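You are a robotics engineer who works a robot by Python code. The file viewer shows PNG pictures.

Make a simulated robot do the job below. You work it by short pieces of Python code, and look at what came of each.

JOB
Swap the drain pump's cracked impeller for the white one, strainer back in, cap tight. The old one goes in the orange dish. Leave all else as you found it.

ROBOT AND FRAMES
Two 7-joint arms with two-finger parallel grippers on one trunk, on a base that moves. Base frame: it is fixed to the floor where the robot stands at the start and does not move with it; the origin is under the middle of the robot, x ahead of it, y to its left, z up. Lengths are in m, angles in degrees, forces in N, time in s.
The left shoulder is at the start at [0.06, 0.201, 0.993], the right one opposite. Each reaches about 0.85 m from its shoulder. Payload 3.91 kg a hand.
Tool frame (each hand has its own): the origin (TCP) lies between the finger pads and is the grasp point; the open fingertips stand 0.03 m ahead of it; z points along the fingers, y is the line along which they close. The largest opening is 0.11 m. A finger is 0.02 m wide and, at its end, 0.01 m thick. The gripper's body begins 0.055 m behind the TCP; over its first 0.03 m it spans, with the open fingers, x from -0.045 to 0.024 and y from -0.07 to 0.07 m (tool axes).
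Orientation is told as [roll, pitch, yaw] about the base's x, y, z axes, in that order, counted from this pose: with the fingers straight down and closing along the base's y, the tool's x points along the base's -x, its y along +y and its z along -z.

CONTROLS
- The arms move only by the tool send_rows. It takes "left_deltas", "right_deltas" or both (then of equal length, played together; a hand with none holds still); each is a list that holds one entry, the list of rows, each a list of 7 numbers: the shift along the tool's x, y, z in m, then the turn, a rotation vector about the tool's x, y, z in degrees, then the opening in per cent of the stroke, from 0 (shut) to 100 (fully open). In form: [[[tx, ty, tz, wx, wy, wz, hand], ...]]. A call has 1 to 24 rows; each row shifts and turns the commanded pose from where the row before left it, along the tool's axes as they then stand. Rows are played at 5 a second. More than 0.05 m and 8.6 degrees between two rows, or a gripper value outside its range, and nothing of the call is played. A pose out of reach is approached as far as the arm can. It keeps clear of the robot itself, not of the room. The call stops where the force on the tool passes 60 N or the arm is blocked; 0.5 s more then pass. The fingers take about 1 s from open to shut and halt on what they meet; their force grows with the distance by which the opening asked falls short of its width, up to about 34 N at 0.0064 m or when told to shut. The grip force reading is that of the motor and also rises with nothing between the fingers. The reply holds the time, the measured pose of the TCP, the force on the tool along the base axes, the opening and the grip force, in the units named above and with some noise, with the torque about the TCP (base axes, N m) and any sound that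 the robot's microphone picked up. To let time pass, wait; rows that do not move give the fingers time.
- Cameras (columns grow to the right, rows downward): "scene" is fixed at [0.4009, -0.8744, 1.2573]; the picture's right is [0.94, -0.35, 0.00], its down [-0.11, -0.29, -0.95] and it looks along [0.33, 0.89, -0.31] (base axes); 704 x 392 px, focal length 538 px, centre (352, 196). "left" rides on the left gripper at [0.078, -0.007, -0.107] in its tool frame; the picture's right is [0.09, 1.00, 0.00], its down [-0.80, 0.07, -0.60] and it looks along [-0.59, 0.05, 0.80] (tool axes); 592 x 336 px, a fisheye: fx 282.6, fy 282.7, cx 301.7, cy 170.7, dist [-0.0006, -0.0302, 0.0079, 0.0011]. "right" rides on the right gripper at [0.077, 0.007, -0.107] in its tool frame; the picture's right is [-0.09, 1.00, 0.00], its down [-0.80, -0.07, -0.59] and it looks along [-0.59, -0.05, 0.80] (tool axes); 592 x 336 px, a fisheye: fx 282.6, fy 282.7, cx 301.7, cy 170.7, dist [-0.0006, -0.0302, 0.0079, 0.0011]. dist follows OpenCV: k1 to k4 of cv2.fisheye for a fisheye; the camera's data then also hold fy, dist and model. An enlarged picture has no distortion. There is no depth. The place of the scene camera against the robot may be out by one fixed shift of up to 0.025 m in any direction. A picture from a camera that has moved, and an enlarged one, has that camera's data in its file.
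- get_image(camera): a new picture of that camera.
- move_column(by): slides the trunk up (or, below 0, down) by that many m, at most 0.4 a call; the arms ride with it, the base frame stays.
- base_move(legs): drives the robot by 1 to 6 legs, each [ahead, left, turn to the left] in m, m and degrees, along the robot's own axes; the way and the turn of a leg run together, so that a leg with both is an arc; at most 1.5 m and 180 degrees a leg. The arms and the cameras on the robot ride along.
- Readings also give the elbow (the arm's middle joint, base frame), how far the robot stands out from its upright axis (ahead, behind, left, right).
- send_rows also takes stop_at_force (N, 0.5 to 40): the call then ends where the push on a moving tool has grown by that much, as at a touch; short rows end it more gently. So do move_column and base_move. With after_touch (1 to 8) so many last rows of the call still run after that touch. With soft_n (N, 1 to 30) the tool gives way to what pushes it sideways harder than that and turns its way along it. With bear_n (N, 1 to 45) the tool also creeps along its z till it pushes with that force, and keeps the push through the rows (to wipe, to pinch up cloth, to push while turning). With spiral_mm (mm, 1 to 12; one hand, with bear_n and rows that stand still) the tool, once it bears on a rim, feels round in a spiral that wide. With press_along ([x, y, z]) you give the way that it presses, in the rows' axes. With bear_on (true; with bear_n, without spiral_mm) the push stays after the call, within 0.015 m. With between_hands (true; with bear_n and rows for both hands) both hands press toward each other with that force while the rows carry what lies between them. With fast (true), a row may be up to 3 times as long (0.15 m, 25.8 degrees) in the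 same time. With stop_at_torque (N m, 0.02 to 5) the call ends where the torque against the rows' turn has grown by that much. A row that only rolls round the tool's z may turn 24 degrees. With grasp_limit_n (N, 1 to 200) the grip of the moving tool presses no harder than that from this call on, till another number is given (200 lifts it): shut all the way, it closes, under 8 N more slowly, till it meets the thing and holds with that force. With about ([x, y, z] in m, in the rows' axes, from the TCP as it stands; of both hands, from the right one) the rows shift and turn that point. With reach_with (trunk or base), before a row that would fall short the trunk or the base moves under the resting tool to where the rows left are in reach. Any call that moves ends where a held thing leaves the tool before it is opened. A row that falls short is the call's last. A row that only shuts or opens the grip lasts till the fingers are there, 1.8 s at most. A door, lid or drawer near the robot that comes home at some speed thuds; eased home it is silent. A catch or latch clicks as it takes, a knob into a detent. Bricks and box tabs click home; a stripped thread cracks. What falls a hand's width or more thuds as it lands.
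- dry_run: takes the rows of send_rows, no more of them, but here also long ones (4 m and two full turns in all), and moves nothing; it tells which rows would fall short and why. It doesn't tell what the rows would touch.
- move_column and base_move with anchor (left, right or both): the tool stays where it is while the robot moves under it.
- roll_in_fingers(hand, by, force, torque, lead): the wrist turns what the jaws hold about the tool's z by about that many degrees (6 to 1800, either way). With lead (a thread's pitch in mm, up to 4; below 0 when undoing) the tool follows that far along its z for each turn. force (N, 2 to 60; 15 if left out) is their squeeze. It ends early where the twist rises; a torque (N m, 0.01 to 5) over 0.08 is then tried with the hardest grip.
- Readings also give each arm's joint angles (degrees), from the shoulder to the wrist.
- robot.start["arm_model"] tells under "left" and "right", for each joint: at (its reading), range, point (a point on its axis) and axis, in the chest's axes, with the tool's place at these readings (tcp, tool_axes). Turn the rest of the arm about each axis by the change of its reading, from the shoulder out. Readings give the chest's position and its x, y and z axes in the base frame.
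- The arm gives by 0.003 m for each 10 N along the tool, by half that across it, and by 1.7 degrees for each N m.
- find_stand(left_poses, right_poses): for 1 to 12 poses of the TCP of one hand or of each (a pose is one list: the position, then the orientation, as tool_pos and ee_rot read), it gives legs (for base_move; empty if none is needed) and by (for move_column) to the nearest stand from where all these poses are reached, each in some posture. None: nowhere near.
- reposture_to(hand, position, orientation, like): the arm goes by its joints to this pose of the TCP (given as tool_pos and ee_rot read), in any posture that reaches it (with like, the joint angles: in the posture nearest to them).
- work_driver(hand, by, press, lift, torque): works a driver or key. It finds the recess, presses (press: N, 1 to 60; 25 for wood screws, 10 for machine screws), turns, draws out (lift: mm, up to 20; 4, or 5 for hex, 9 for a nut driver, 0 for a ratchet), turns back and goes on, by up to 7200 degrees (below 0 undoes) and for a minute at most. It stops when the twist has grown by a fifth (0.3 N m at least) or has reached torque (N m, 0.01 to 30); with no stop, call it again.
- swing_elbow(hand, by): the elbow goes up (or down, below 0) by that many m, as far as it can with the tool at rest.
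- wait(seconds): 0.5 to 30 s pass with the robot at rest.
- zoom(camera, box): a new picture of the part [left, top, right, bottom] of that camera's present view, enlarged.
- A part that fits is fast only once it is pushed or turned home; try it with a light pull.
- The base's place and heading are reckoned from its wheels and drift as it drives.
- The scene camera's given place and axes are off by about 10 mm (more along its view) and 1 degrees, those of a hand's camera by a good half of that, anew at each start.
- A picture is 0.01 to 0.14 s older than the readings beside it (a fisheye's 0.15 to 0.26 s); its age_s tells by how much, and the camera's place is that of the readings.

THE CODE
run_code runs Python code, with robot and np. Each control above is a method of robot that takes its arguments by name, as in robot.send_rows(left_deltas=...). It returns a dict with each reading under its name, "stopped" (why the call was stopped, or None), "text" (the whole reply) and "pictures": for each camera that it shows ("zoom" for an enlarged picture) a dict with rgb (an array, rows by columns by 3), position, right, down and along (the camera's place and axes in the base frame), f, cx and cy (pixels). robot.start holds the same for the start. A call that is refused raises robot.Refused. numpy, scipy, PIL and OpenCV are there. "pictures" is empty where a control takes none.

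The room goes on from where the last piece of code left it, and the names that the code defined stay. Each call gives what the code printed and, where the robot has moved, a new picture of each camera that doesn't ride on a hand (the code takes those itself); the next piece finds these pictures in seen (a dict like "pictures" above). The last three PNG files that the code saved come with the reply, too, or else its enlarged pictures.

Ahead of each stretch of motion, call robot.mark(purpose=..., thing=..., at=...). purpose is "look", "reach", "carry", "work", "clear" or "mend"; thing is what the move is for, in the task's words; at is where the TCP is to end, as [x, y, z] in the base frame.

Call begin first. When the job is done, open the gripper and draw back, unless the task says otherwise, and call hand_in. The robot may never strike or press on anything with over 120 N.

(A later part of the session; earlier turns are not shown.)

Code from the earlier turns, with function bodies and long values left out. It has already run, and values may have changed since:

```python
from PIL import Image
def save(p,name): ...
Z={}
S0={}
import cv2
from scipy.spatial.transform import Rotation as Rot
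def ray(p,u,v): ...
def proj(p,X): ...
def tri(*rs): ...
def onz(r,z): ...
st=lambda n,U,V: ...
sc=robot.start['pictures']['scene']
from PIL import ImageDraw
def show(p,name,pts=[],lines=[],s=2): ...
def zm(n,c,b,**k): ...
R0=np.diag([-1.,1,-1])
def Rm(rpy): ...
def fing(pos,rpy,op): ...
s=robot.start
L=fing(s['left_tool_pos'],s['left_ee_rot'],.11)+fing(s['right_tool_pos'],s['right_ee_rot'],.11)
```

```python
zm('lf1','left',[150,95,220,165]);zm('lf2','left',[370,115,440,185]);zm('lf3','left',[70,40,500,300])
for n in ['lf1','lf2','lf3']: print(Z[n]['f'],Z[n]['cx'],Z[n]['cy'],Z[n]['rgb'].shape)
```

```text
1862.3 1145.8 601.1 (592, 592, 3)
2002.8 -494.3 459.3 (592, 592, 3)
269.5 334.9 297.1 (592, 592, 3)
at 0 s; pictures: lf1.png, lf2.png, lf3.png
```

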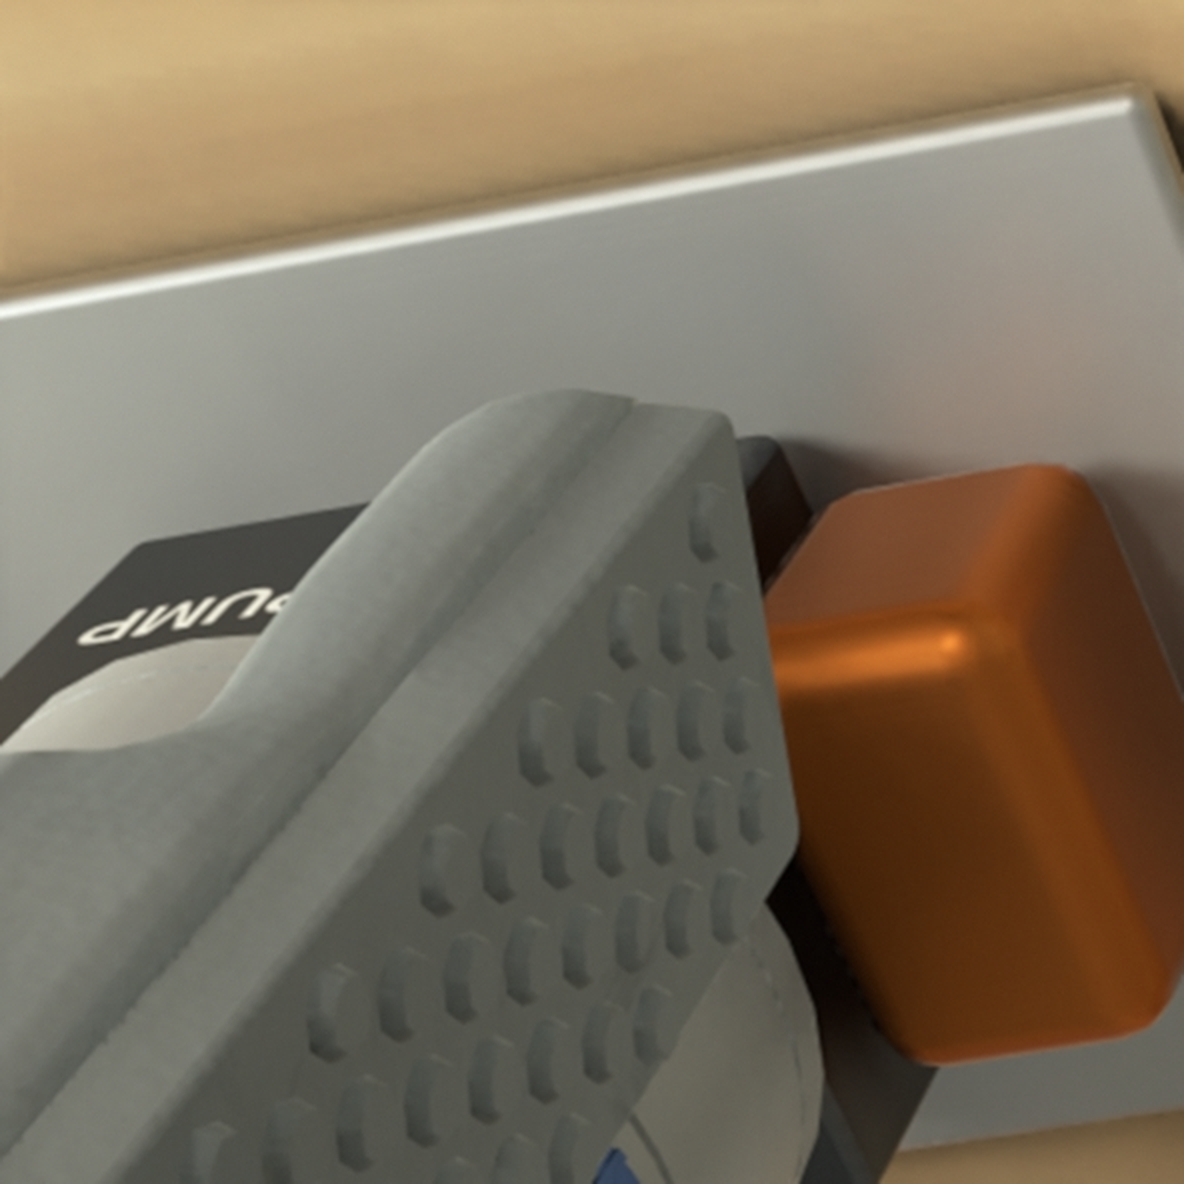

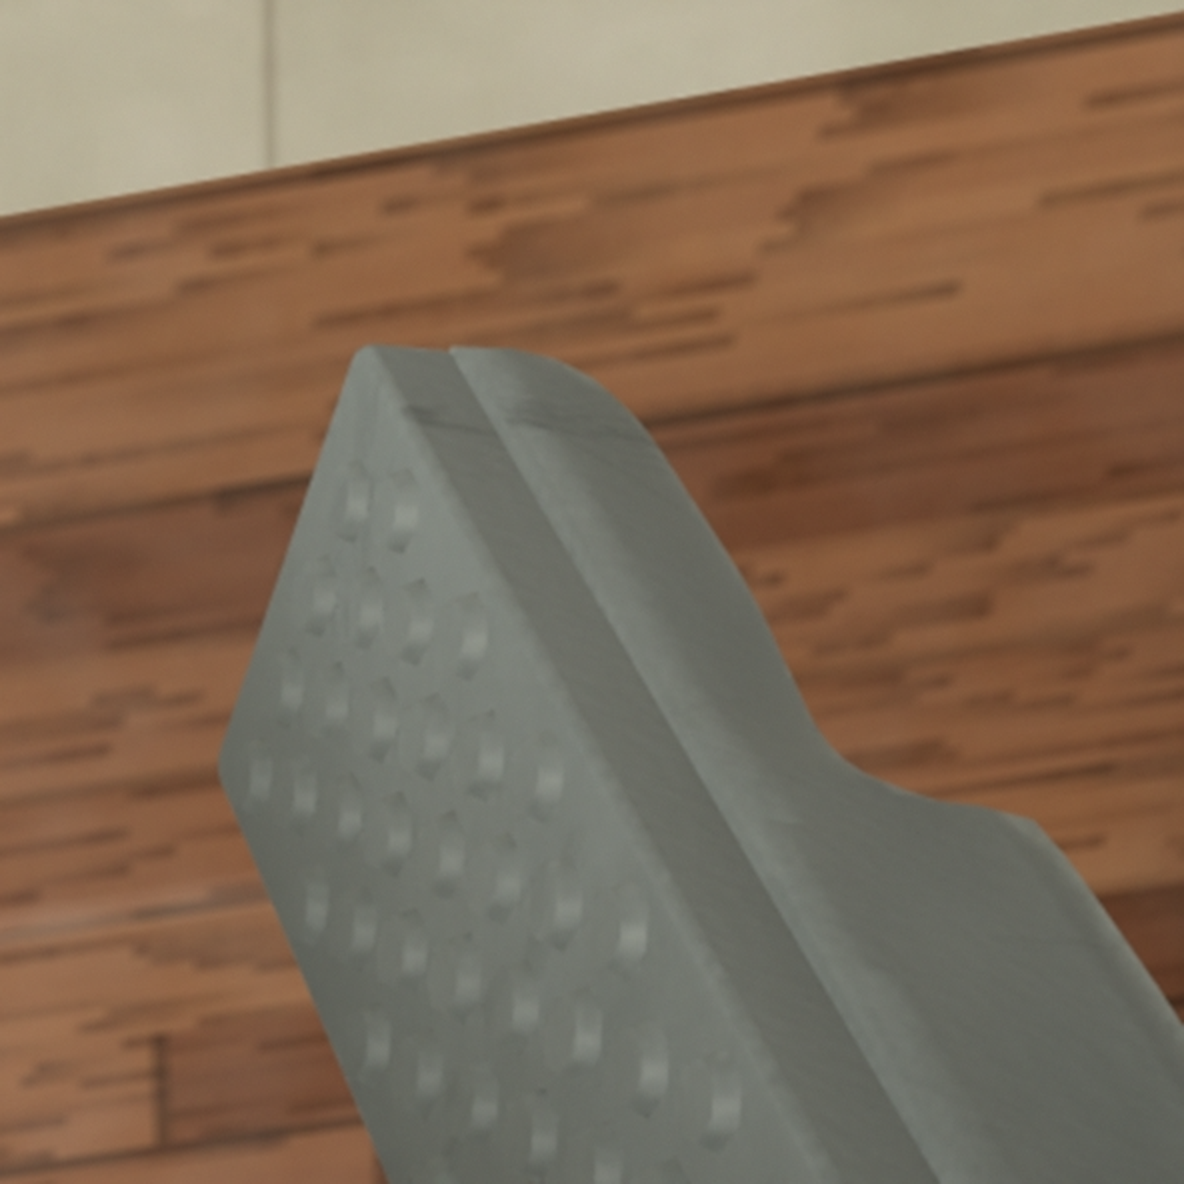

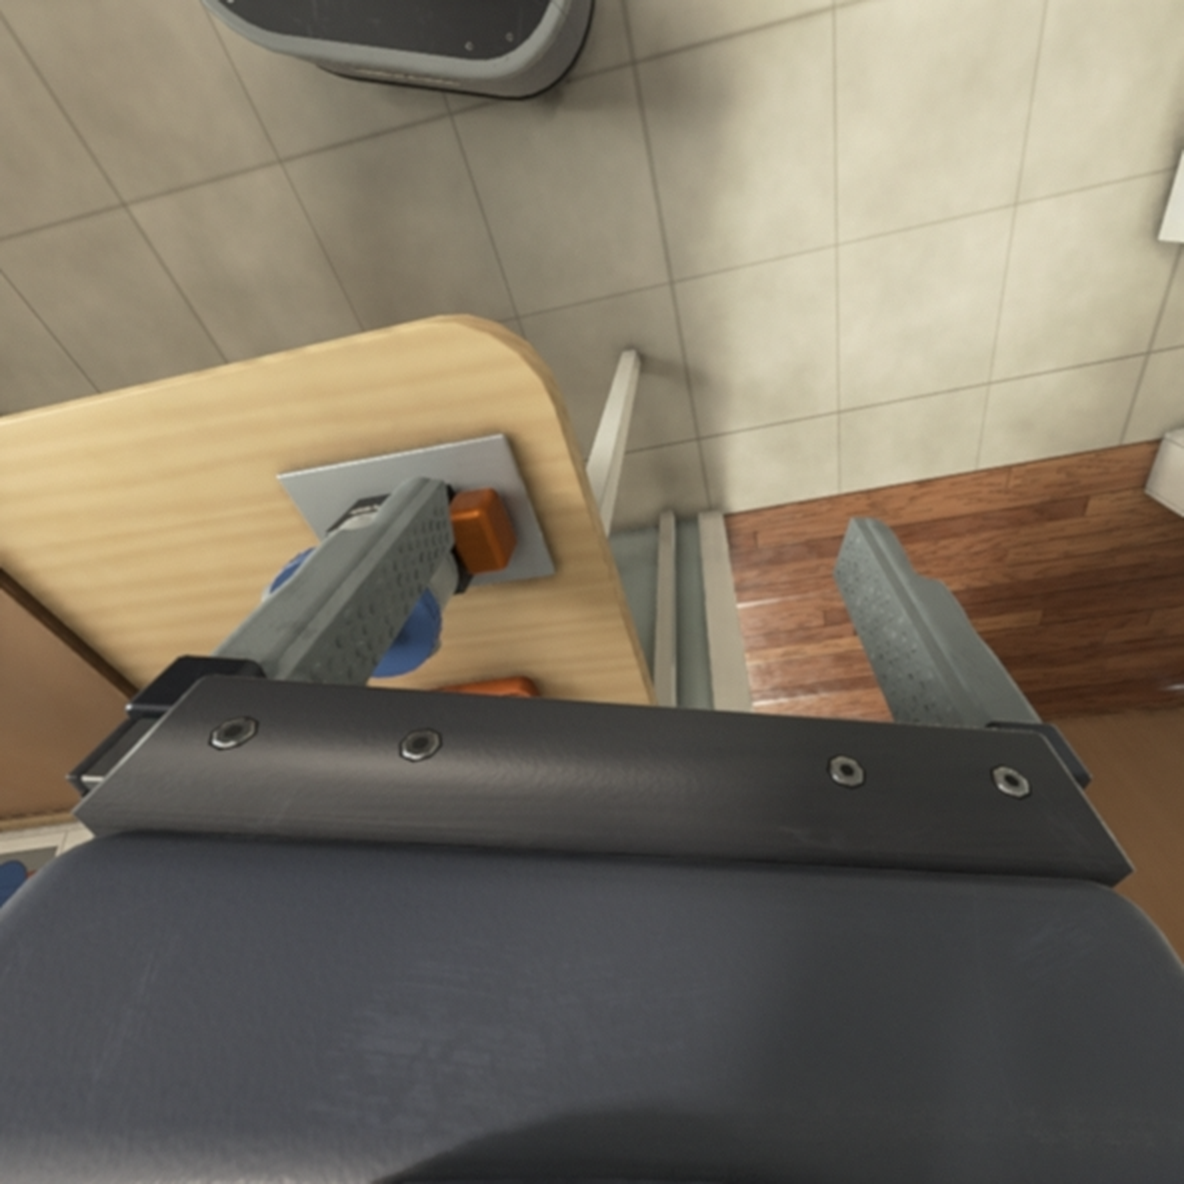

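```python
zm('rf1','right',[160,110,230,180]);zm('rf2','right',[385,95,455,165]);zm('rf3','right',[95,40,525,300])
for n in ['rf1','rf2','rf3']: print(Z[n]['f'],Z[n]['cx'],Z[n]['cy'],Z[n]['rgb'].shape)
```

```text
1971.2 1103.4 496.4 (592, 592, 3)
1851.3 -562.3 599.8 (592, 592, 3)
271.6 276.3 297.1 (592, 592, 3)
at 0 s; pictures: rf1.png, rf2.png, rf3.png
```

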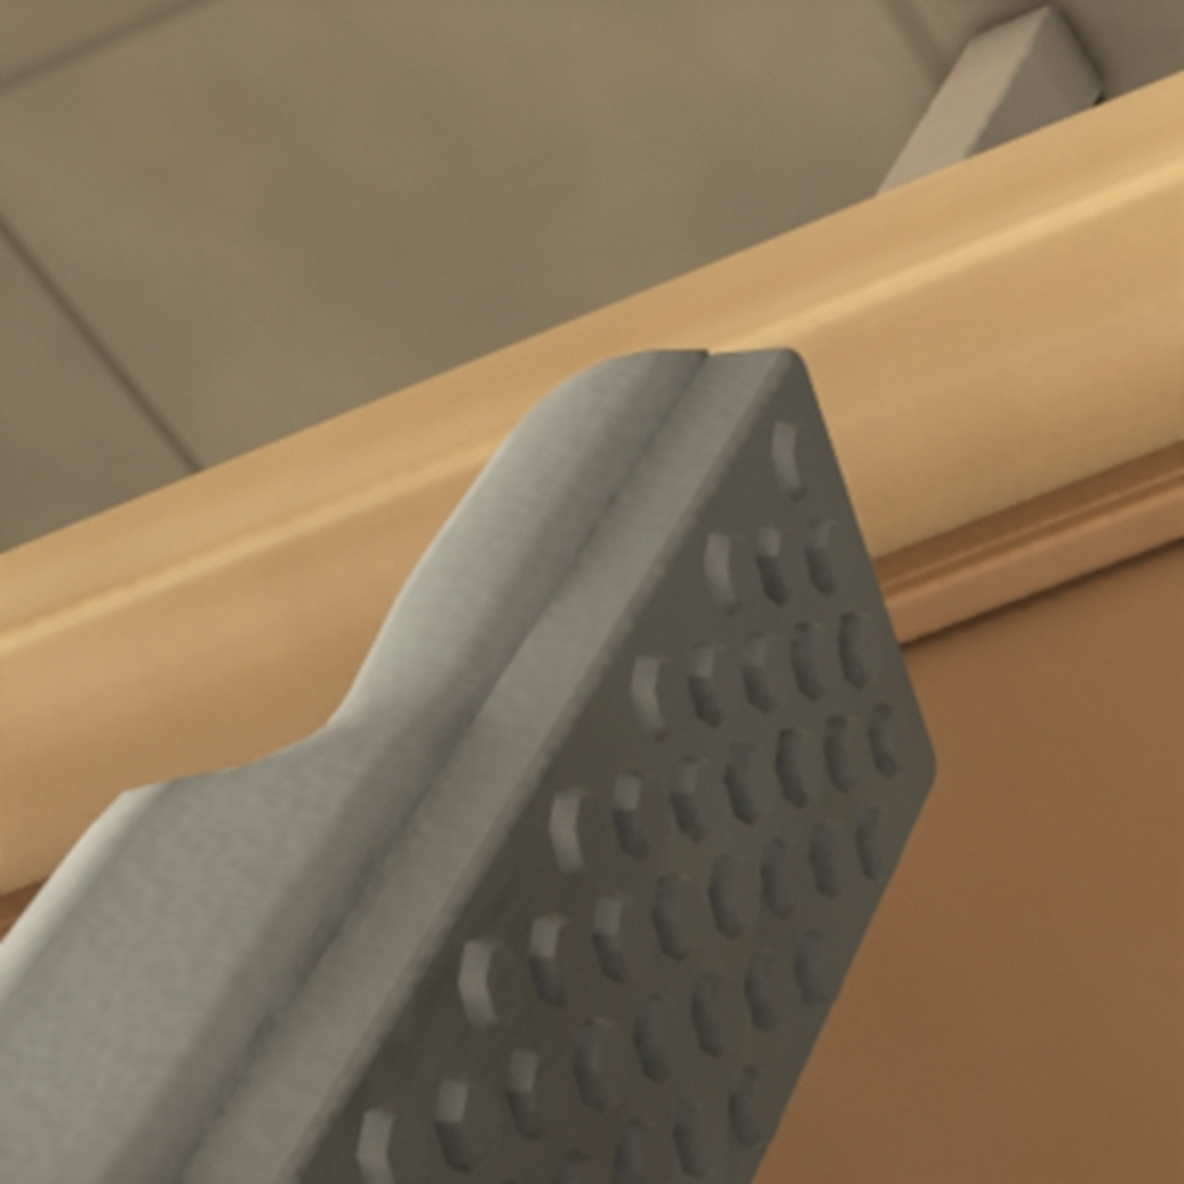

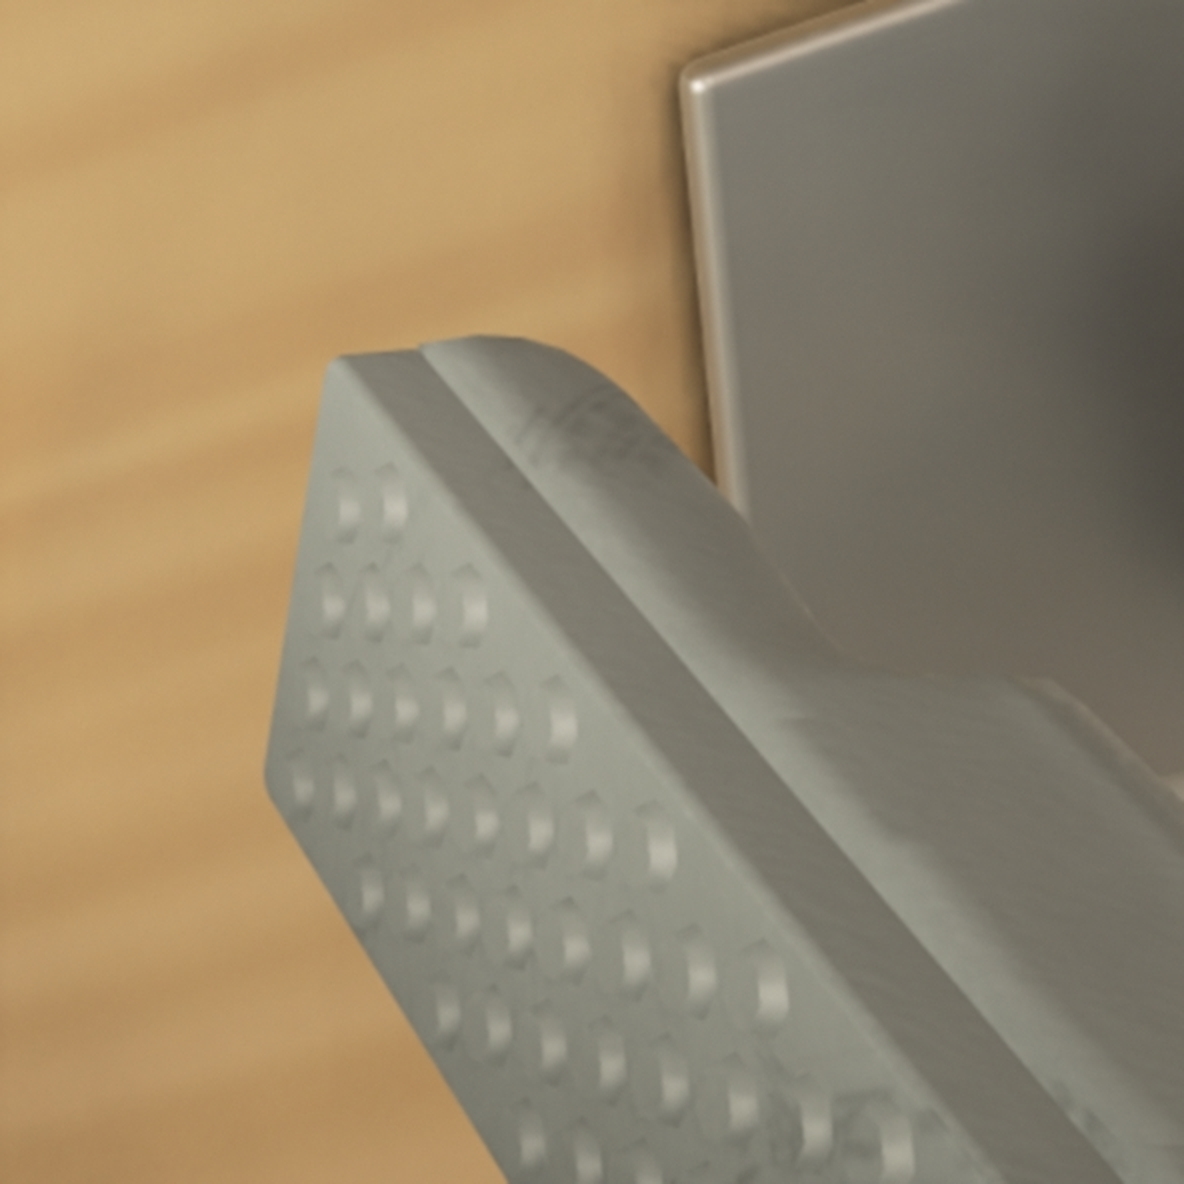

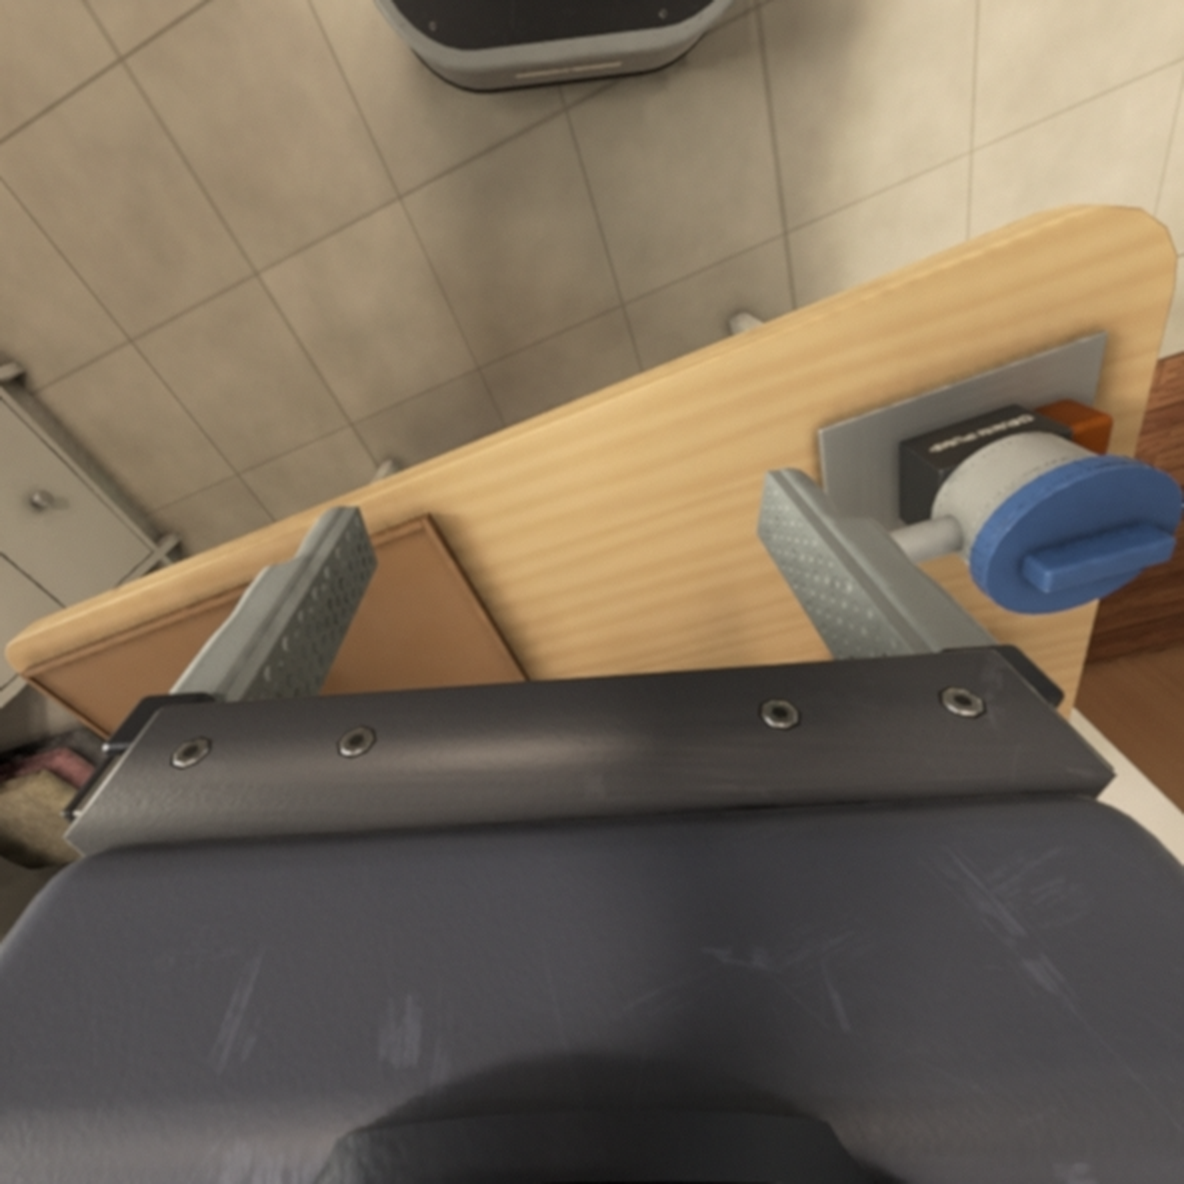

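```python
from scipy.optimize import least_squares
def pose(r,h): return np.array(r[h+'_tool_pos'],float),Rm(r[h+'_ee_rot'])
def corr(p,c):
    M=np.stack([p['right'],p['down'],p['along']],1); U,_,Vt=np.linalg.svd(M); M=U@Vt
    q=dict(p); q['position']=np.array(p['position'])+M@c[:3]; M2=M@Rot.from_rotvec(c[3:6]).as_matrix()
    q['right'],q['down'],q['along']=M2.T; return q
tl=[(281,161),(450,114),(635,62),(126,205),(518,318),(673,282),(836,243),(1015,205),(696,439),(838,411),(990,383)]
tr=[(399,195),(566,108),(258,273),(132,341),(622,303),(478,369),(352,426),(786,235),(971,153),(122,60)]
a=np.radians(15);Ra=np.array([[np.cos(a),np.sin(a)],[-np.sin(a),np.cos(a)]])
for n,t in(('lf3',tl),('rf3',tr)):
    for u,v in t: print(n,u,v,(Ra@onz(ray(Z[n],u/2,v/2),0)[:2]).round(3))
for h in('left','right'):
    P,R=pose(robot.start,h);p=S0[h]
    print(h,R.T@(p['position']-P),R.T@p['right'],R.T@p['down'],R.T@p['along'])
zm('dish','scene',[280,170,415,240]);zm('plate','scene',[165,205,285,270])
```

```text
lf3 281 161 [ 0.25  -0.373]
lf3 450 114 [ 0.244 -0.068]
lf3 635 62 [0.237 0.24 ]
lf3 126 205 [ 0.258 -0.676]
lf3 518 318 [ 0.548 -0.061]
lf3 673 282 [0.54  0.247]
lf3 836 243 [0.531 0.548]
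lf3 1015 205 [0.529 0.856]
lf3 696 439 [0.847 0.246]
lf3 838 411 [0.839 0.555]
lf3 990 383 [0.835 0.865]
rf3 399 195 [ 0.255 -0.38 ]
rf3 566 108 [ 0.248 -0.073]
rf3 258 273 [ 0.268 -0.684]
rf3 132 341 [ 0.279 -0.993]
rf3 622 303 [ 0.546 -0.064]
rf3 478 369 [ 0.561 -0.372]
rf3 352 426 [ 0.575 -0.677]
rf3 786 235 [0.542 0.24 ]
rf3 971 153 [0.531 0.54 ]
rf3 122 60 [-0.039 -0.697]
left [ 0.07607094 -0.0048     -0.10613511] [0.08669633 0.9962     0.00120263] [-0.79881888  0.0703     -0.59759204] [-0.59540252  0.0509      0.80182654]
right [ 0.07778506  0.00631505 -0.10597558] [-8.80019604e-02  9.96100309e-01 -6.92113903e-04] [-0.80016171 -0.07113941 -0.5954742 ] [-0.59310287 -0.05179796  0.80335769]
at 0 s; pictures: dish.png, plate.png
```

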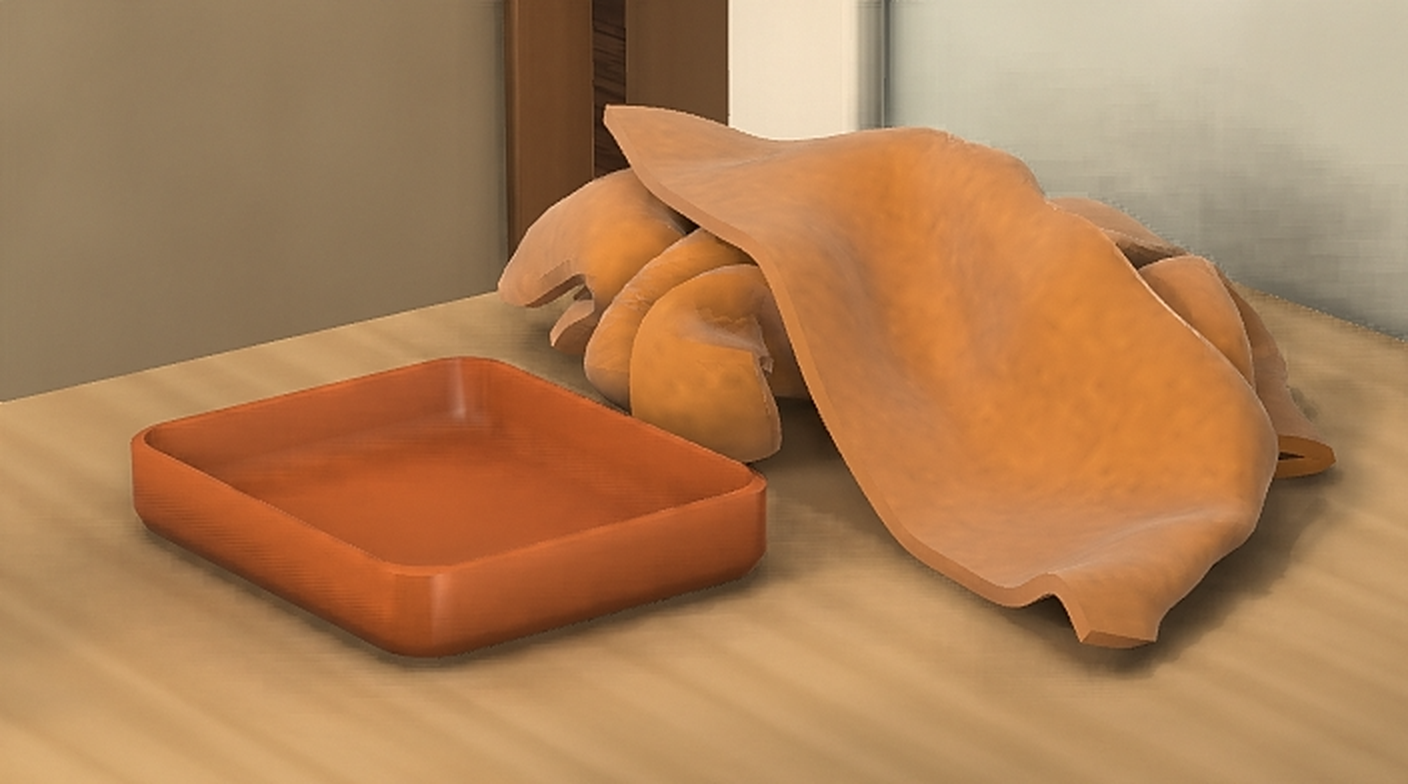

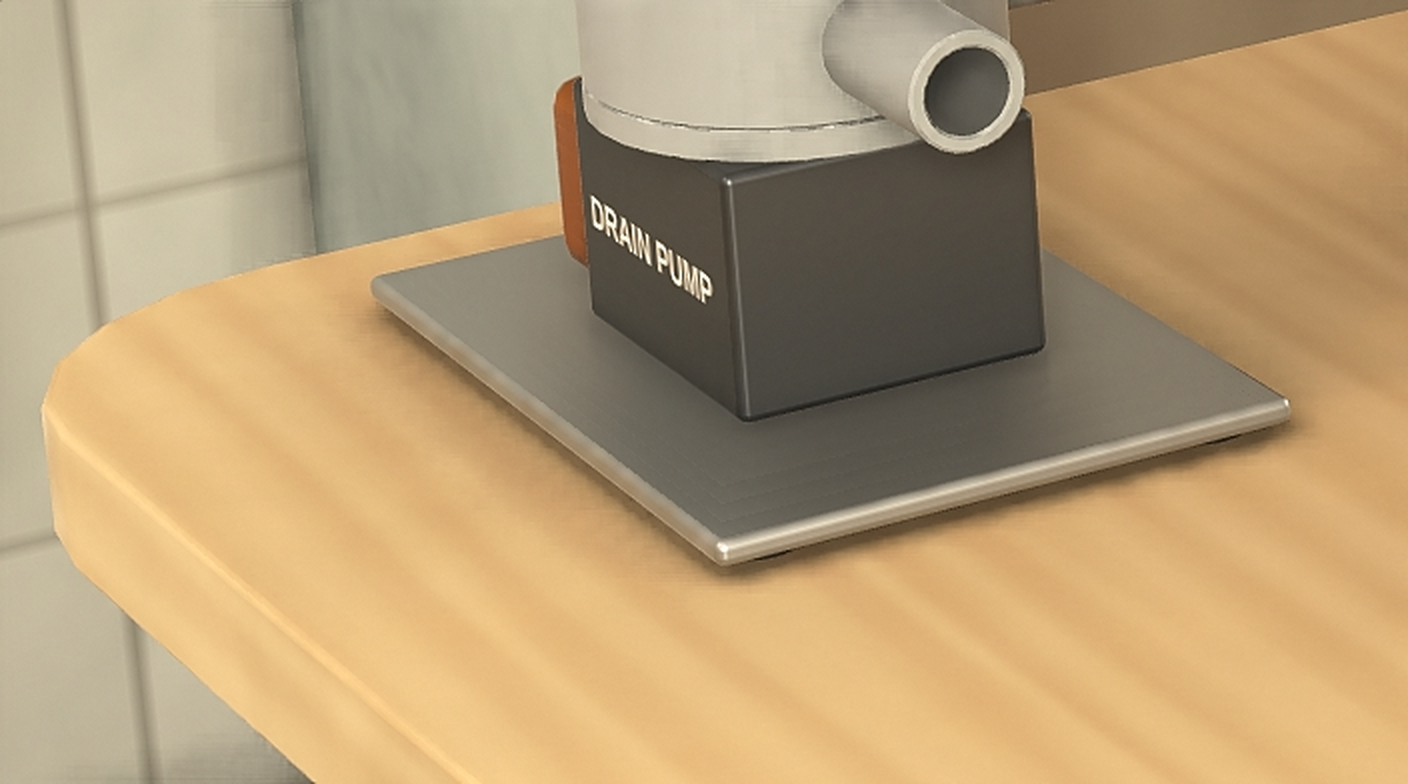

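```python
PL,RL=pose(robot.start,'left');PR,RR=pose(robot.start,'right')
def Rz(d): return Rot.from_euler('z',d,degrees=True).as_matrix()
class Par:
    def __init__(s,**k):
        s.k={n:np.atleast_1d(np.array(v,float)) for n,v in k.items()}
    def x(s): return np.concatenate(list(s.k.values()))
    def un(s,x):
        o={};i=0
        for n,v in s.k.items(): o[n]=x[i:i+len(v)] if len(v)>1 else x[i]; i+=len(v)
        return o
def pr(n,c,X,uv,s=2,sig=2.): return (proj(corr(Z[n],c),X)[0]*s-np.array(uv))/sig
def ln(n,c,X1,X2,uv,s=2,sig=2.):
    a,b=proj(corr(Z[n],c),np.array([X1,X2]))*s; d=(b-a)/np.linalg.norm(b-a); e=np.array(uv)-a
    return np.array([(d[0]*e[1]-d[1]*e[0])/sig])
idx={}
for n,t in(('lf3',tl),('rf3',tr)):
    for u,v in t: idx[n,u,v]=np.round((Ra@onz(ray(Z[n],u/2,v/2),0)[:2]-[.25,-.07])/.305)
sv=lambda U,V:(U,V*2*592/672)
def res0(p):
    r=[];cl,cr,cs=p['cl'],p['cr'],p['cs']
    r+=[cl[:3]/.004,cl[3:]/.008,cr[:3]/.004,cr[3:]/.008,cs[:3]/.015,cs[3:]/.015]
    w,hy,zt=p['tip']; r+=[(p['tip']-[.0095,.055,.03])/[.001,.0003,.0005]]
    for c,P,R,n,sy,o in[(cl,PL,RL,'lf1',-1,[(732,410),(801,845),(130,1184),(593,1184)]),(cl,PL,RL,'lf2',1,[(362,342),(217,768),(830,1184),(390,1184)]),
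                      (cr,PR,RR,'rf1',-1,[(798,345),(938,768),(295,1184),(750,1184)]),(cr,PR,RR,'rf2',1,[(331,356),(263,785),(1000,1184),(510,1184)])]:
        T=lambda x,y,z:P+R@np.array([x,y,z])
        r+=[pr(n,c,T(w,sy*hy,zt),o[0],sig=5),pr(n,c,T(-w,sy*hy,zt),o[1],sig=5),ln(n,c,T(w,sy*hy,zt),T(w+p['tap'],sy*hy,0),o[2],sig=8),ln(n,c,T(-w,sy*hy,zt),T(-w-p['tap'],sy*hy,0),o[3],sig=8)]
    xs,y1,y2,zs=p['scr'];xb,yb,zb=p['bod']; r+=[np.array([(xs-.0245)/.001])]
    for c,P,R,n,o in[(cl,PL,RL,'lf3',[(233,733),(420,745),(846,771),(1010,781),(75,818),(1133,870)]),(cr,PR,RR,'rf3',[(191,752),(356,741),(779,714),(962,702),(67,835),(1115,773)])]:
        for X,uv in zip([(xs,-y2,zs),(xs,-y1,zs),(xs,y1,zs),(xs,y2,zs),(xb,-yb,zb),(xb,yb,zb)],o): r+=[pr(n,c,P+R@np.array(X),uv,sig=1.5)]
    g=p['grid']
    for (n,u,v),ij in idx.items(): r+=[pr(n,cl if n=='lf3' else cr,Rz(g[2])@np.array([g[0]+g[3]*ij[0],g[1]+g[4]*ij[1],0]),(u,v),sig=2)]
    W=lambda x,y,z:np.array([p['pc'][0],p['pc'][1],0])+Rz(p['pc'][2])@np.array([x,y,z])
    a,b,z0=p['pl'];m1,m2,z1=p['mo'];b1,b2,z2=p['bar']
    r+=[pr('rf2',cr,W(-a,-b,z0),(695,82),sig=6),pr('lp',cl,W(-a,-b,z0),sv(211,217),sig=3),pr('plate',cs,W(-a,-b,z0),(723,546),sig=3),
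        pr('lf1',cl,W(-a,b,z0),(1135,100),sig=6),pr('rp',cr,W(-a,b,z0),sv(703,188),sig=3),pr('plate',cs,W(-a,b,z0),(374,279),sig=3),
        pr('plate',cs,W(a,-b,z0),(1287,401),sig=3),pr('lp',cl,W(a,b,z0),sv(1074,389),sig=3),
        pr('plate',cs,W(-m1,-m2,z0),(745,420),sig=3),pr('plate',cs,W(m1,-m2,z0),(1046,349),sig=3),pr('plate',cs,W(-m1,m2,z0),(593,311),sig=3),
        pr('plate',cs,W(-m1,-m2,z1),(728,181),sig=3),pr('plate',cs,W(m1,-m2,z1),(1031,111),sig=3),
        pr('rp',cr,W(-m1,-m2,z0),sv(251,323),sig=3),pr('rp',cr,W(-m1,-m2,z1),sv(338,360),sig=3),pr('rp',cr,W(-m1,m2,z0),sv(505,277),sig=4),pr('rp',cr,W(-m1,m2,z1),sv(630,309),sig=4),
        pr('pump2',cs,W(-b1,-b2,z2),(718,160),sig=6),pr('pump2',cs,W(b1,-b2,z2),(790,143),sig=6),pr('pump2',cs,W(-b1,b2,z2),(570,80),sig=6),pr('pump2',cs,W(b1,b2,z2),(640,67),sig=6),
        pr('rp',cr,W(-b1,-b2,z2),sv(572,487),sig=5),pr('rp',cr,W(-b1,b2,z2),sv(850,443),sig=6)]
    r+=[pr('f0',cs,PR+RR@np.array([0,-.063,.03]),(819,701),sig=3),pr('f0',cs,PL+RL@np.array([0,-.063,.03]),(557,338),sig=3)]
    r+=[pr('li',cl,p['imp'],sv(232,102),sig=2),pr('imp',cs,p['imp'],(712,256),sig=3)]
    r+=[pr('rf3',cr,p['tc'],(428,517),sig=2),pr('li',cl,p['tc'],sv(347,21),sig=4),pr('sc',cs,p['tc'],(546,612),sig=3)]
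    return np.concatenate(r)
Z['sc']=sc
par=Par(cl=np.zeros(6),cr=np.zeros(6),cs=np.zeros(6),tip=[.0095,.055,.03],tap=0,scr=[.024,.03,.055,-.063],bod=[.024,.06,-.07],grid=[.25,-.07,15,.3,.3],pc=[.53,.21,15],pl=[.055,.075,.83],mo=[.03,.03,.875],bar=[.006,.026,.947],imp=[.67,-.3,.86],tc=[.54,-.13,.83])
s=least_squares(lambda x:res0(par.un(x)),par.x(),x_scale='jac');B0=par.un(s.x)
sd=par.un(np.sqrt(np.diag(np.linalg.inv(s.jac.T@s.jac))))
np.set_printoptions(precision=4,suppress=True,linewidth=160)
for k in B0: print(k,B0[k],'+-',sd[k])
print(np.sqrt(np.mean(s.fun**2)),s.fun.round(1))
```

```text
cl [ 0.0036 -0.0026  0.0026 -0.0046  0.0047 -0.009 ] +- [0.0001 0.0005 0.0007 0.0026 0.0011 0.0009]
cr [-0.0035  0.0032  0.0026  0.0013  0.0081  0.0051] +- [0.0002 0.0005 0.0007 0.0026 0.0011 0.0009]
cs [-0.0014  0.0114 -0.0149  0.0036 -0.0022  0.0049] +- [0.002  0.002  0.0044 0.0022 0.002  0.0023]
tip [0.0097 0.0553 0.0297] +- [0.0001 0.0002 0.0005]
tap 6.280980917331372e-05 +- 0.00011590396362364428
scr [ 0.024   0.0247  0.0449 -0.0641] +- [0.0009 0.0005 0.0009 0.0009]
bod [ 0.025   0.0522 -0.0748] +- [0.0016 0.0017 0.0011]
grid [ 0.2499 -0.0763 16.906   0.3042  0.3046] +- [0.0028 0.0015 0.1104 0.0012 0.0006]
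pc [ 0.5332  0.2102 15.8723] +- [0.0007 0.0004 0.1615]
pl [0.0539 0.0789 0.8266] +- [0.0003 0.0003 0.0008]
mo [0.0291 0.0334 0.8729] +- [0.0003 0.0003 0.0008]
bar [0.0057 0.0261 0.9486] +- [0.0004 0.0006 0.0007]
imp [ 0.6756 -0.3005  0.853 ] +- [0.0014 0.0017 0.0013]
tc [ 0.5387 -0.1378  0.8296] +- [0.0014 0.0014 0.0019]
0.5946263665218752 [ 0.9 -0.6  0.6 -0.6  0.6 -1.1 -0.9  0.8  0.7  0.2  1.   0.6 -0.1  0.8 -1.   0.2 -0.1  0.3  0.2  1.1 -0.7 -0.5  0.6  0.1 -0.3 -0.7  0.  -0.  -0.4  0.1 -0.5
 -0.2  0.1  0.2 -0.   0.6  0.5 -0.2  0.6 -0.1 -0.2  0.1 -0.1 -0.8 -0.1 -0.5  0.6  0.5  0.1  0.2 -0.   0.5  0.3  0.6  0.1 -1.8 -0.1  0.9  0.2 -0.3  0.7 -0.2
  0.7 -0.8  0.4 -0.8 -1.1  0.7 -0.9  0.6  0.1  0.2 -0.1 -0.1 -0.8 -0.  -0.3  0.2  0.   0.2 -0.7  0.5  0.4  1.1 -0.1 -0.4  1.3 -0.5  0.5 -0.1 -0.7 -0.6  0.6
  0.6 -0.3  0.  -0.7 -0.1 -0.6 -0.6  0.4  1.3  0.7 -0.2  0.  -0.8 -0.2 -0.4  0.4 -0.3  0.3 -0.2  0.6  0.4 -0.4  0.4 -0.4 -1.4  0.1 -0.4  0.7  0.3  0.1 -1.5
  0.2 -1.5  0.2  0.1  0.5  2.  -0.   1.1  0.9  1.6 -0.4 -0.4 -0.2  0.4 -1.2 -0.2  0.5 -0.2 -1.  -0.7 -0.1 -0.4 -0.2 -0.3  0.   0.4 -0.4  0.2 -0.1  0.3  0.2
  0.1  0.3  0.6  0.3  0.1 -0.6 -1.1  0.   0.4 -0.1  0.1 -0.1 -0.1  0.2  0.4 -0.3  0. ]
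at 0 s; pictures: none, as the robot has not moved
```

```python
CC={'left':B0['cl'],'right':B0['cr'],'scene':B0['cs']}
cs=B0['cs'];cl=B0['cl'];cr=B0['cr']
def circ(c,r,n=48):
    t=np.linspace(0,2*np.pi,n+1);return np.array(c)+r*np.stack([np.cos(t),np.sin(t),0*t],1)
def fitc(p,pts,c0,free=(2,3),s=2):
    c0=np.array(c0,float)
    def f(x):
        c=c0.copy();c[list(free)]=x
        q=proj(p,circ(c[:3],c[3],2000))*s
        return [np.min(np.linalg.norm(q-np.array(a),axis=1)) for a in pts]
    o=least_squares(f,c0[list(free)],x_scale=.001);c=c0.copy();c[list(free)]=o.x;return c,np.round(o.fun,1)
p2=corr(Z['pump2'],cs);pc=B0['pc']
print('cap top',fitc(p2,[(386,245),(420,210),(500,172),(850,152),(940,175),(982,215),(900,270),(700,306),(560,307),(440,285)],[pc[0],pc[1],.933,.04],(0,2,3)))
print('cap bot',fitc(p2,[(390,335),(440,373),(560,398),(700,397),(860,372),(960,333)],[pc[0],pc[1],.92,.04],(0,2,3)))
print('seam',fitc(p2,[(436,412),(520,446),(640,460),(800,447),(900,420),(955,385)],[pc[0],pc[1],.91,.035],(0,2,3)))
print('seam2',fitc(p2,[(452,597),(530,630),(660,644),(800,633)],[pc[0],pc[1],.88,.035],(2,3)))
pi_=corr(Z['imp'],cs);im=B0['imp']
print('hub top',fitc(pi_,[(312,128),(356,105),(400,128),(356,152)],[*im,.008],(2,3),s=1))
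print('disc top',fitc(pi_,[(221,230),(487,233),(356,305),(260,283),(450,283),(265,175)],[im[0],im[1],.83,.025],(2,3),s=1))
print('disc bot',fitc(pi_,[(356,315),(260,292),(450,293)],[im[0],im[1],.83,.025],(2,),s=1))
for z in(.838,.840,.842): print(z,[onz(ray(pi_,*uv),z)[:2]-im[:2] for uv in[(271,129),(449,141),(442,238),(258,226)]])
pd=corr(Z['dish'],cs)
for z in (.845,): print('dish',[onz(ray(pd,u/2,v/2),z) for u,v in[(135,437),(420,572),(765,478),(470,358)]])
print('dish foot',onz(ray(pd,420/2,657/2),.821))
pl3=corr(Z['lf3'],cl);pr3=corr(Z['rf3'],cr)
Pp=lambda X:(Rz(-pc[2])@(np.array(X)-[pc[0],pc[1],0])).round(4)
print('table left',[Pp(onz(ray(pl3,u/2,v/2),.821)) for u,v in[(560,420),(645,700)]],'front',[Pp(onz(ray(pl3,u/2,v/2),.821)) for u,v in[(0,420),(400,328)]])
print('legs',onz(ray(pl3,630/2,352/2),0),onz(ray(pr3,388/2,462/2),0),'base front',onz(ray(pr3,560/2,85/2),0.02))
plp=corr(Z['lp'],cl)
for z in(.865,.868,.87):print('coil',[Pp(onz(ray(plp,U/2,V*592/672),z)) for U,V in[(845,284),(922,383)]])
print('coil low',[Pp(onz(ray(plp,U/2,V*592/672),.833)) for U,V in[(888,240),(957,333)]])
ps=corr(sc,cs)
print('tray',[onz(ray(ps,*uv),.8296) for uv in[(273,306),(430,251),(630,338)]])
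```

```text
cap top (array([0.5333, 0.2102, 0.9316, 0.0425]), array([1.8, 2.1, 3.8, 1.9, 4.2, 2.1, 1. , 0.8, 1.3, 3.2]))
cap bot (array([0.5334, 0.2102, 0.9186, 0.0433]), array([0.6, 2.1, 0.9, 0.6, 0.5, 0.2]))
seam (array([0.5338, 0.2102, 0.908 , 0.0387]), array([0.9, 3.3, 0.5, 1.7, 1.6, 1.2]))
seam2 (array([0.5332, 0.2102, 0.88  , 0.0384]), array([0.7, 2.7, 0.1, 2.3]))
hub top (array([ 0.6756, -0.3005,  0.853 ,  0.0085]), array([0.1, 0. , 0.1, 0. ]))
disc top (array([ 0.6756, -0.3005,  0.8305,  0.0257]), array([0.9, 0.8, 0.7, 2.5, 2.9, 1.2]))
disc bot (array([ 0.6756, -0.3005,  0.8279,  0.025 ]), array([0.6, 2.4, 1.7]))
0.838 [array([-0.0054,  0.028 ]), array([0.0259, 0.0113]), array([ 0.0095, -0.0191]), array([-0.0216, -0.0028])]
0.84 [array([-0.0067,  0.0251]), array([0.0244, 0.0084]), array([ 0.0081, -0.0219]), array([-0.0229, -0.0057])]
0.842 [array([-0.008 ,  0.0221]), array([0.023 , 0.0054]), array([ 0.0067, -0.0247]), array([-0.0242, -0.0085])]
dish [array([0.6757, 0.2615, 0.845 ]), array([0.7092, 0.1565, 0.845 ]), array([0.7963, 0.1851, 0.845 ]), array([0.7621, 0.2878, 0.845 ])]
dish foot [0.7126 0.1694 0.821 ]
table left [array([-0.0546,  0.116 ,  0.821 ]), array([0.2086, 0.1155, 0.821 ])] front [array([-0.1179, -0.2338,  0.821 ]), array([-0.122 ,  0.0414,  0.821 ])]
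legs [0.5923 0.308  0.    ] [ 0.8199 -0.4406  0.    ] base front [ 0.2359 -0.0073  0.02  ]
coil [array([-0.0209,  0.0624,  0.865 ]), array([0.0213, 0.0625, 0.865 ])]
coil [array([-0.0223,  0.0639,  0.868 ]), array([0.0195, 0.0639, 0.868 ])]
coil [array([-0.0232,  0.0649,  0.87  ]), array([0.0183, 0.0649, 0.87  ])]
coil low [array([-0.0221,  0.063 ,  0.833 ]), array([0.019 , 0.0635, 0.833 ])]
tray [array([ 0.5393, -0.1381,  0.8296]), array([ 0.8731, -0.0353,  0.8296]), array([ 0.9885, -0.4076,  0.8296])]
at 0 s; pictures: none, as the robot has not moved
```

```python
def rpy(R): return Rot.from_matrix(R@R0.T).as_euler('xyz',degrees=True)
Wp=lambda x,y,z:np.array([pc[0],pc[1],0])+Rz(pc[2])@np.array([x,y,z])
def holdR(t,up=1):
    t=np.radians(t);z=np.array([0,-np.cos(t),-np.sin(t)]);x=up*np.array([0,-np.sin(t),np.cos(t)])
    return Rz(pc[2])@np.stack([x,np.cross(z,x),z],1)
AM=robot.start['arm_model']
def fk(h,q):
    m=AM[h];R=np.eye(3);t=np.zeros(3);pts=[]
    for i in range(7):
        p=np.array(m['point'][i]);a=np.array(m['axis'][i]);a=a/np.linalg.norm(a)
        pts.append(R@p+t)
        Ri=Rot.from_rotvec(a*np.radians(q[i]-m['at'][i])).as_matrix()
        t=t+R@(p-Ri@p);R=R@Ri
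    return R@np.array(m['tcp'])+t,R@np.array(m['tool_axes']).T,np.array(pts)
def ik(h,P,R,q0,ch,hd):
    P=Rz(-hd)@(np.array(P)-ch);R=Rz(-hd)@R;rg=np.array(AM[h]['range'])
    def f(q):
        p,r,_=fk(h,q);return np.r_[(p-P)*1000,Rot.from_matrix(r@R.T).as_rotvec()*300,(q-q0)*.01]
    o=least_squares(f,np.clip(q0,rg[:,0]+.1,rg[:,1]-.1),bounds=(rg[:,0],rg[:,1]));return o.x,np.linalg.norm(o.fun[:6]),Rz(hd)@fk(h,o.x)[2][3]+ch
ch=Wp(-.40,-.05,.9935);print(ch)
q=np.array(AM['left']['at'])
for t in(90,60,40,22):
    R=holdR(t);P=Wp(0,.015,.848)-.03*R[:,2];q,e,el=ik('left',P,R,q,ch,16);print(t,q.round(),round(e,2),Pp(el))
q=np.array(AM['right']['at'])
for P,y in[(Wp(0,0,.964),-74),(Wp(0,0,.964),16),(Wp(0,0,.92),16),(Wp(.198,-.043,.88),16),(Wp(0,-.53,.873),16),(Wp(0,-.2,.87),16)]:
    q,e,el=ik('right',P,Rm([0,0,y]),q,ch,16);print(P,q.round(),round(e,2),Pp(el))
R=holdR(22)
print(robot.find_stand(left_poses=[list(Wp(0,.015,.848)-.03*R[:,2])+list(rpy(R))],right_poses=[[*Wp(0,0,.964),0,0,-74],[*Wp(.198,-.043,.88),0,0,16],[*Wp(0,-.53,.873),0,0,16]])['text'])
```

```text
[0.1621 0.0527 0.9935]
90 [-46.  36. -28. 109.  -3.  46. 115.] 0.01 [-0.2042  0.1081  1.2996]
60 [-15.  28. -11. 116.  25.  38.  76.] 0.0 [-0.187   0.2137  1.2876]
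40 [  6.  32.  -0. 116.  45.  45.  47.] 0.0 [-0.1623  0.2673  1.2554]
22 [ 20.  41.   5. 114.  54.  56.  31.] 0.0 [-0.1334  0.3095  1.2074]
[0.5332 0.2102 0.964 ] [-53.  39. -18.  90.  -5.  65. 130.] 0.0 [-0.2154 -0.1837  1.2999]
[0.5332 0.2102 0.964 ] [-39.  37.   2.  90. -18.  67.  50.] 0.0 [-0.1829 -0.2215  1.2908]
[0.5332 0.2102 0.92  ] [-38.  41.   1.  94. -19.  60.  51.] 0.0 [-0.1687 -0.2107  1.2815]
[0.7354 0.2229 0.88  ] [-23.  64.   0.  52. -20.  74.  30.] 0.0 [-0.061  -0.1929  1.1733]
[ 0.6782 -0.2996  0.873 ] [ 26.  23. -11.  93. -15.  53. -28.] 0.0 [-0.2208 -0.4135  1.2651]
[0.5879 0.0178 0.87  ] [-19.  27.  -8. 114. -23.  46.  29.] 0.0 [-0.195  -0.3079  1.2933]
legs: [[0.225, 0.15, 0.0]]
by: 0.1
at 0 s; pictures: scene
```

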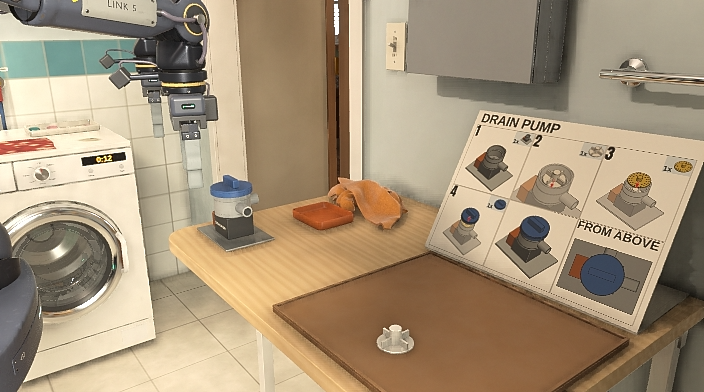

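```python
robot.mark(purpose='reach',thing='drain pump',at=[0.60,0.13,1.055])
r=robot.base_move(legs=[[0.169,0.028,16]]);print(r['text']);last=r
V={}
def snap(n,h,b=None,**k):
    if b is None: Z[n]=robot.get_image(camera=h)['pictures'][h]; rr=last
    else: Z[n]=robot.zoom(camera=h,box=[int(x) for x in b])['pictures']['zoom']
    V[n]=(h,last); show(corr(Z[n],CC[h]),n,**k); return corr(Z[n],CC[h])
def model():
    a,b,z0=B0['pl'];b1,b2,z2=B0['bar'];m1,m2,z1=B0['mo']
    rc=lambda a,b,z:[Wp(x*a,y*b,z) for x,y in[(-1,-1),(1,-1),(1,1),(-1,1),(-1,-1)]]
    return [rc(a,b,z0),rc(b1,b2,z2),circ(Wp(0,0,.9316),.0425)]
snap('l1','left',lines=model());snap('r1','right',lines=model())
print(robot.get_image(camera='left').keys())
```

```text
clock: 1.8
left_tool_pos: [0.4587, 0.5164, 1.0572]
left_ee_rot: [0.0, 0.0, 15.6]
left_contact_force: [0.0, -0.2, 0.8]
left_wrist_torque: [0.0, 0.0, 0.02]
left_opening: 0.1099
left_gripper_force: 0.0
left_joint angles: [10.2, 6.2, -0.4, 88.5, -19.8, 81.9, -8.3]
left_elbow: [0.174, 0.3893, 1.308]
right_tool_pos: [0.6081, 0.1306, 1.0549]
right_ee_rot: [-0.1, 0.2, 15.6]
right_contact_force: [0.7, -0.2, 0.5]
right_wrist_torque: [-0.01, 0.03, 0.02]
right_opening: 0.1101
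right_gripper_force: 0.0
right_joint angles: [-29.6, 27.6, 3.6, 81.6, -18.6, 82.6, 37.4]
right_elbow: [0.4224, -0.1163, 1.3029]
trunk travel left (down, up): [-0.437, 0.153]
robot x, y, heading: [0.1696, 0.0529, 15.3]
stands out: [0.497, 0.287, 0.438, 0.303]
chest position: [0.1702, 0.0554, 0.9931]
chest axes: [[0.9632, 0.2688, -0.0018], [-0.2688, 0.9632, -0.0007], [0.0016, 0.0012, 1.0]]
dict_keys(['stopped', 'text', 'taken', 'pictures'])
at 2 s; pictures: scene, l1.png, r1.png
```

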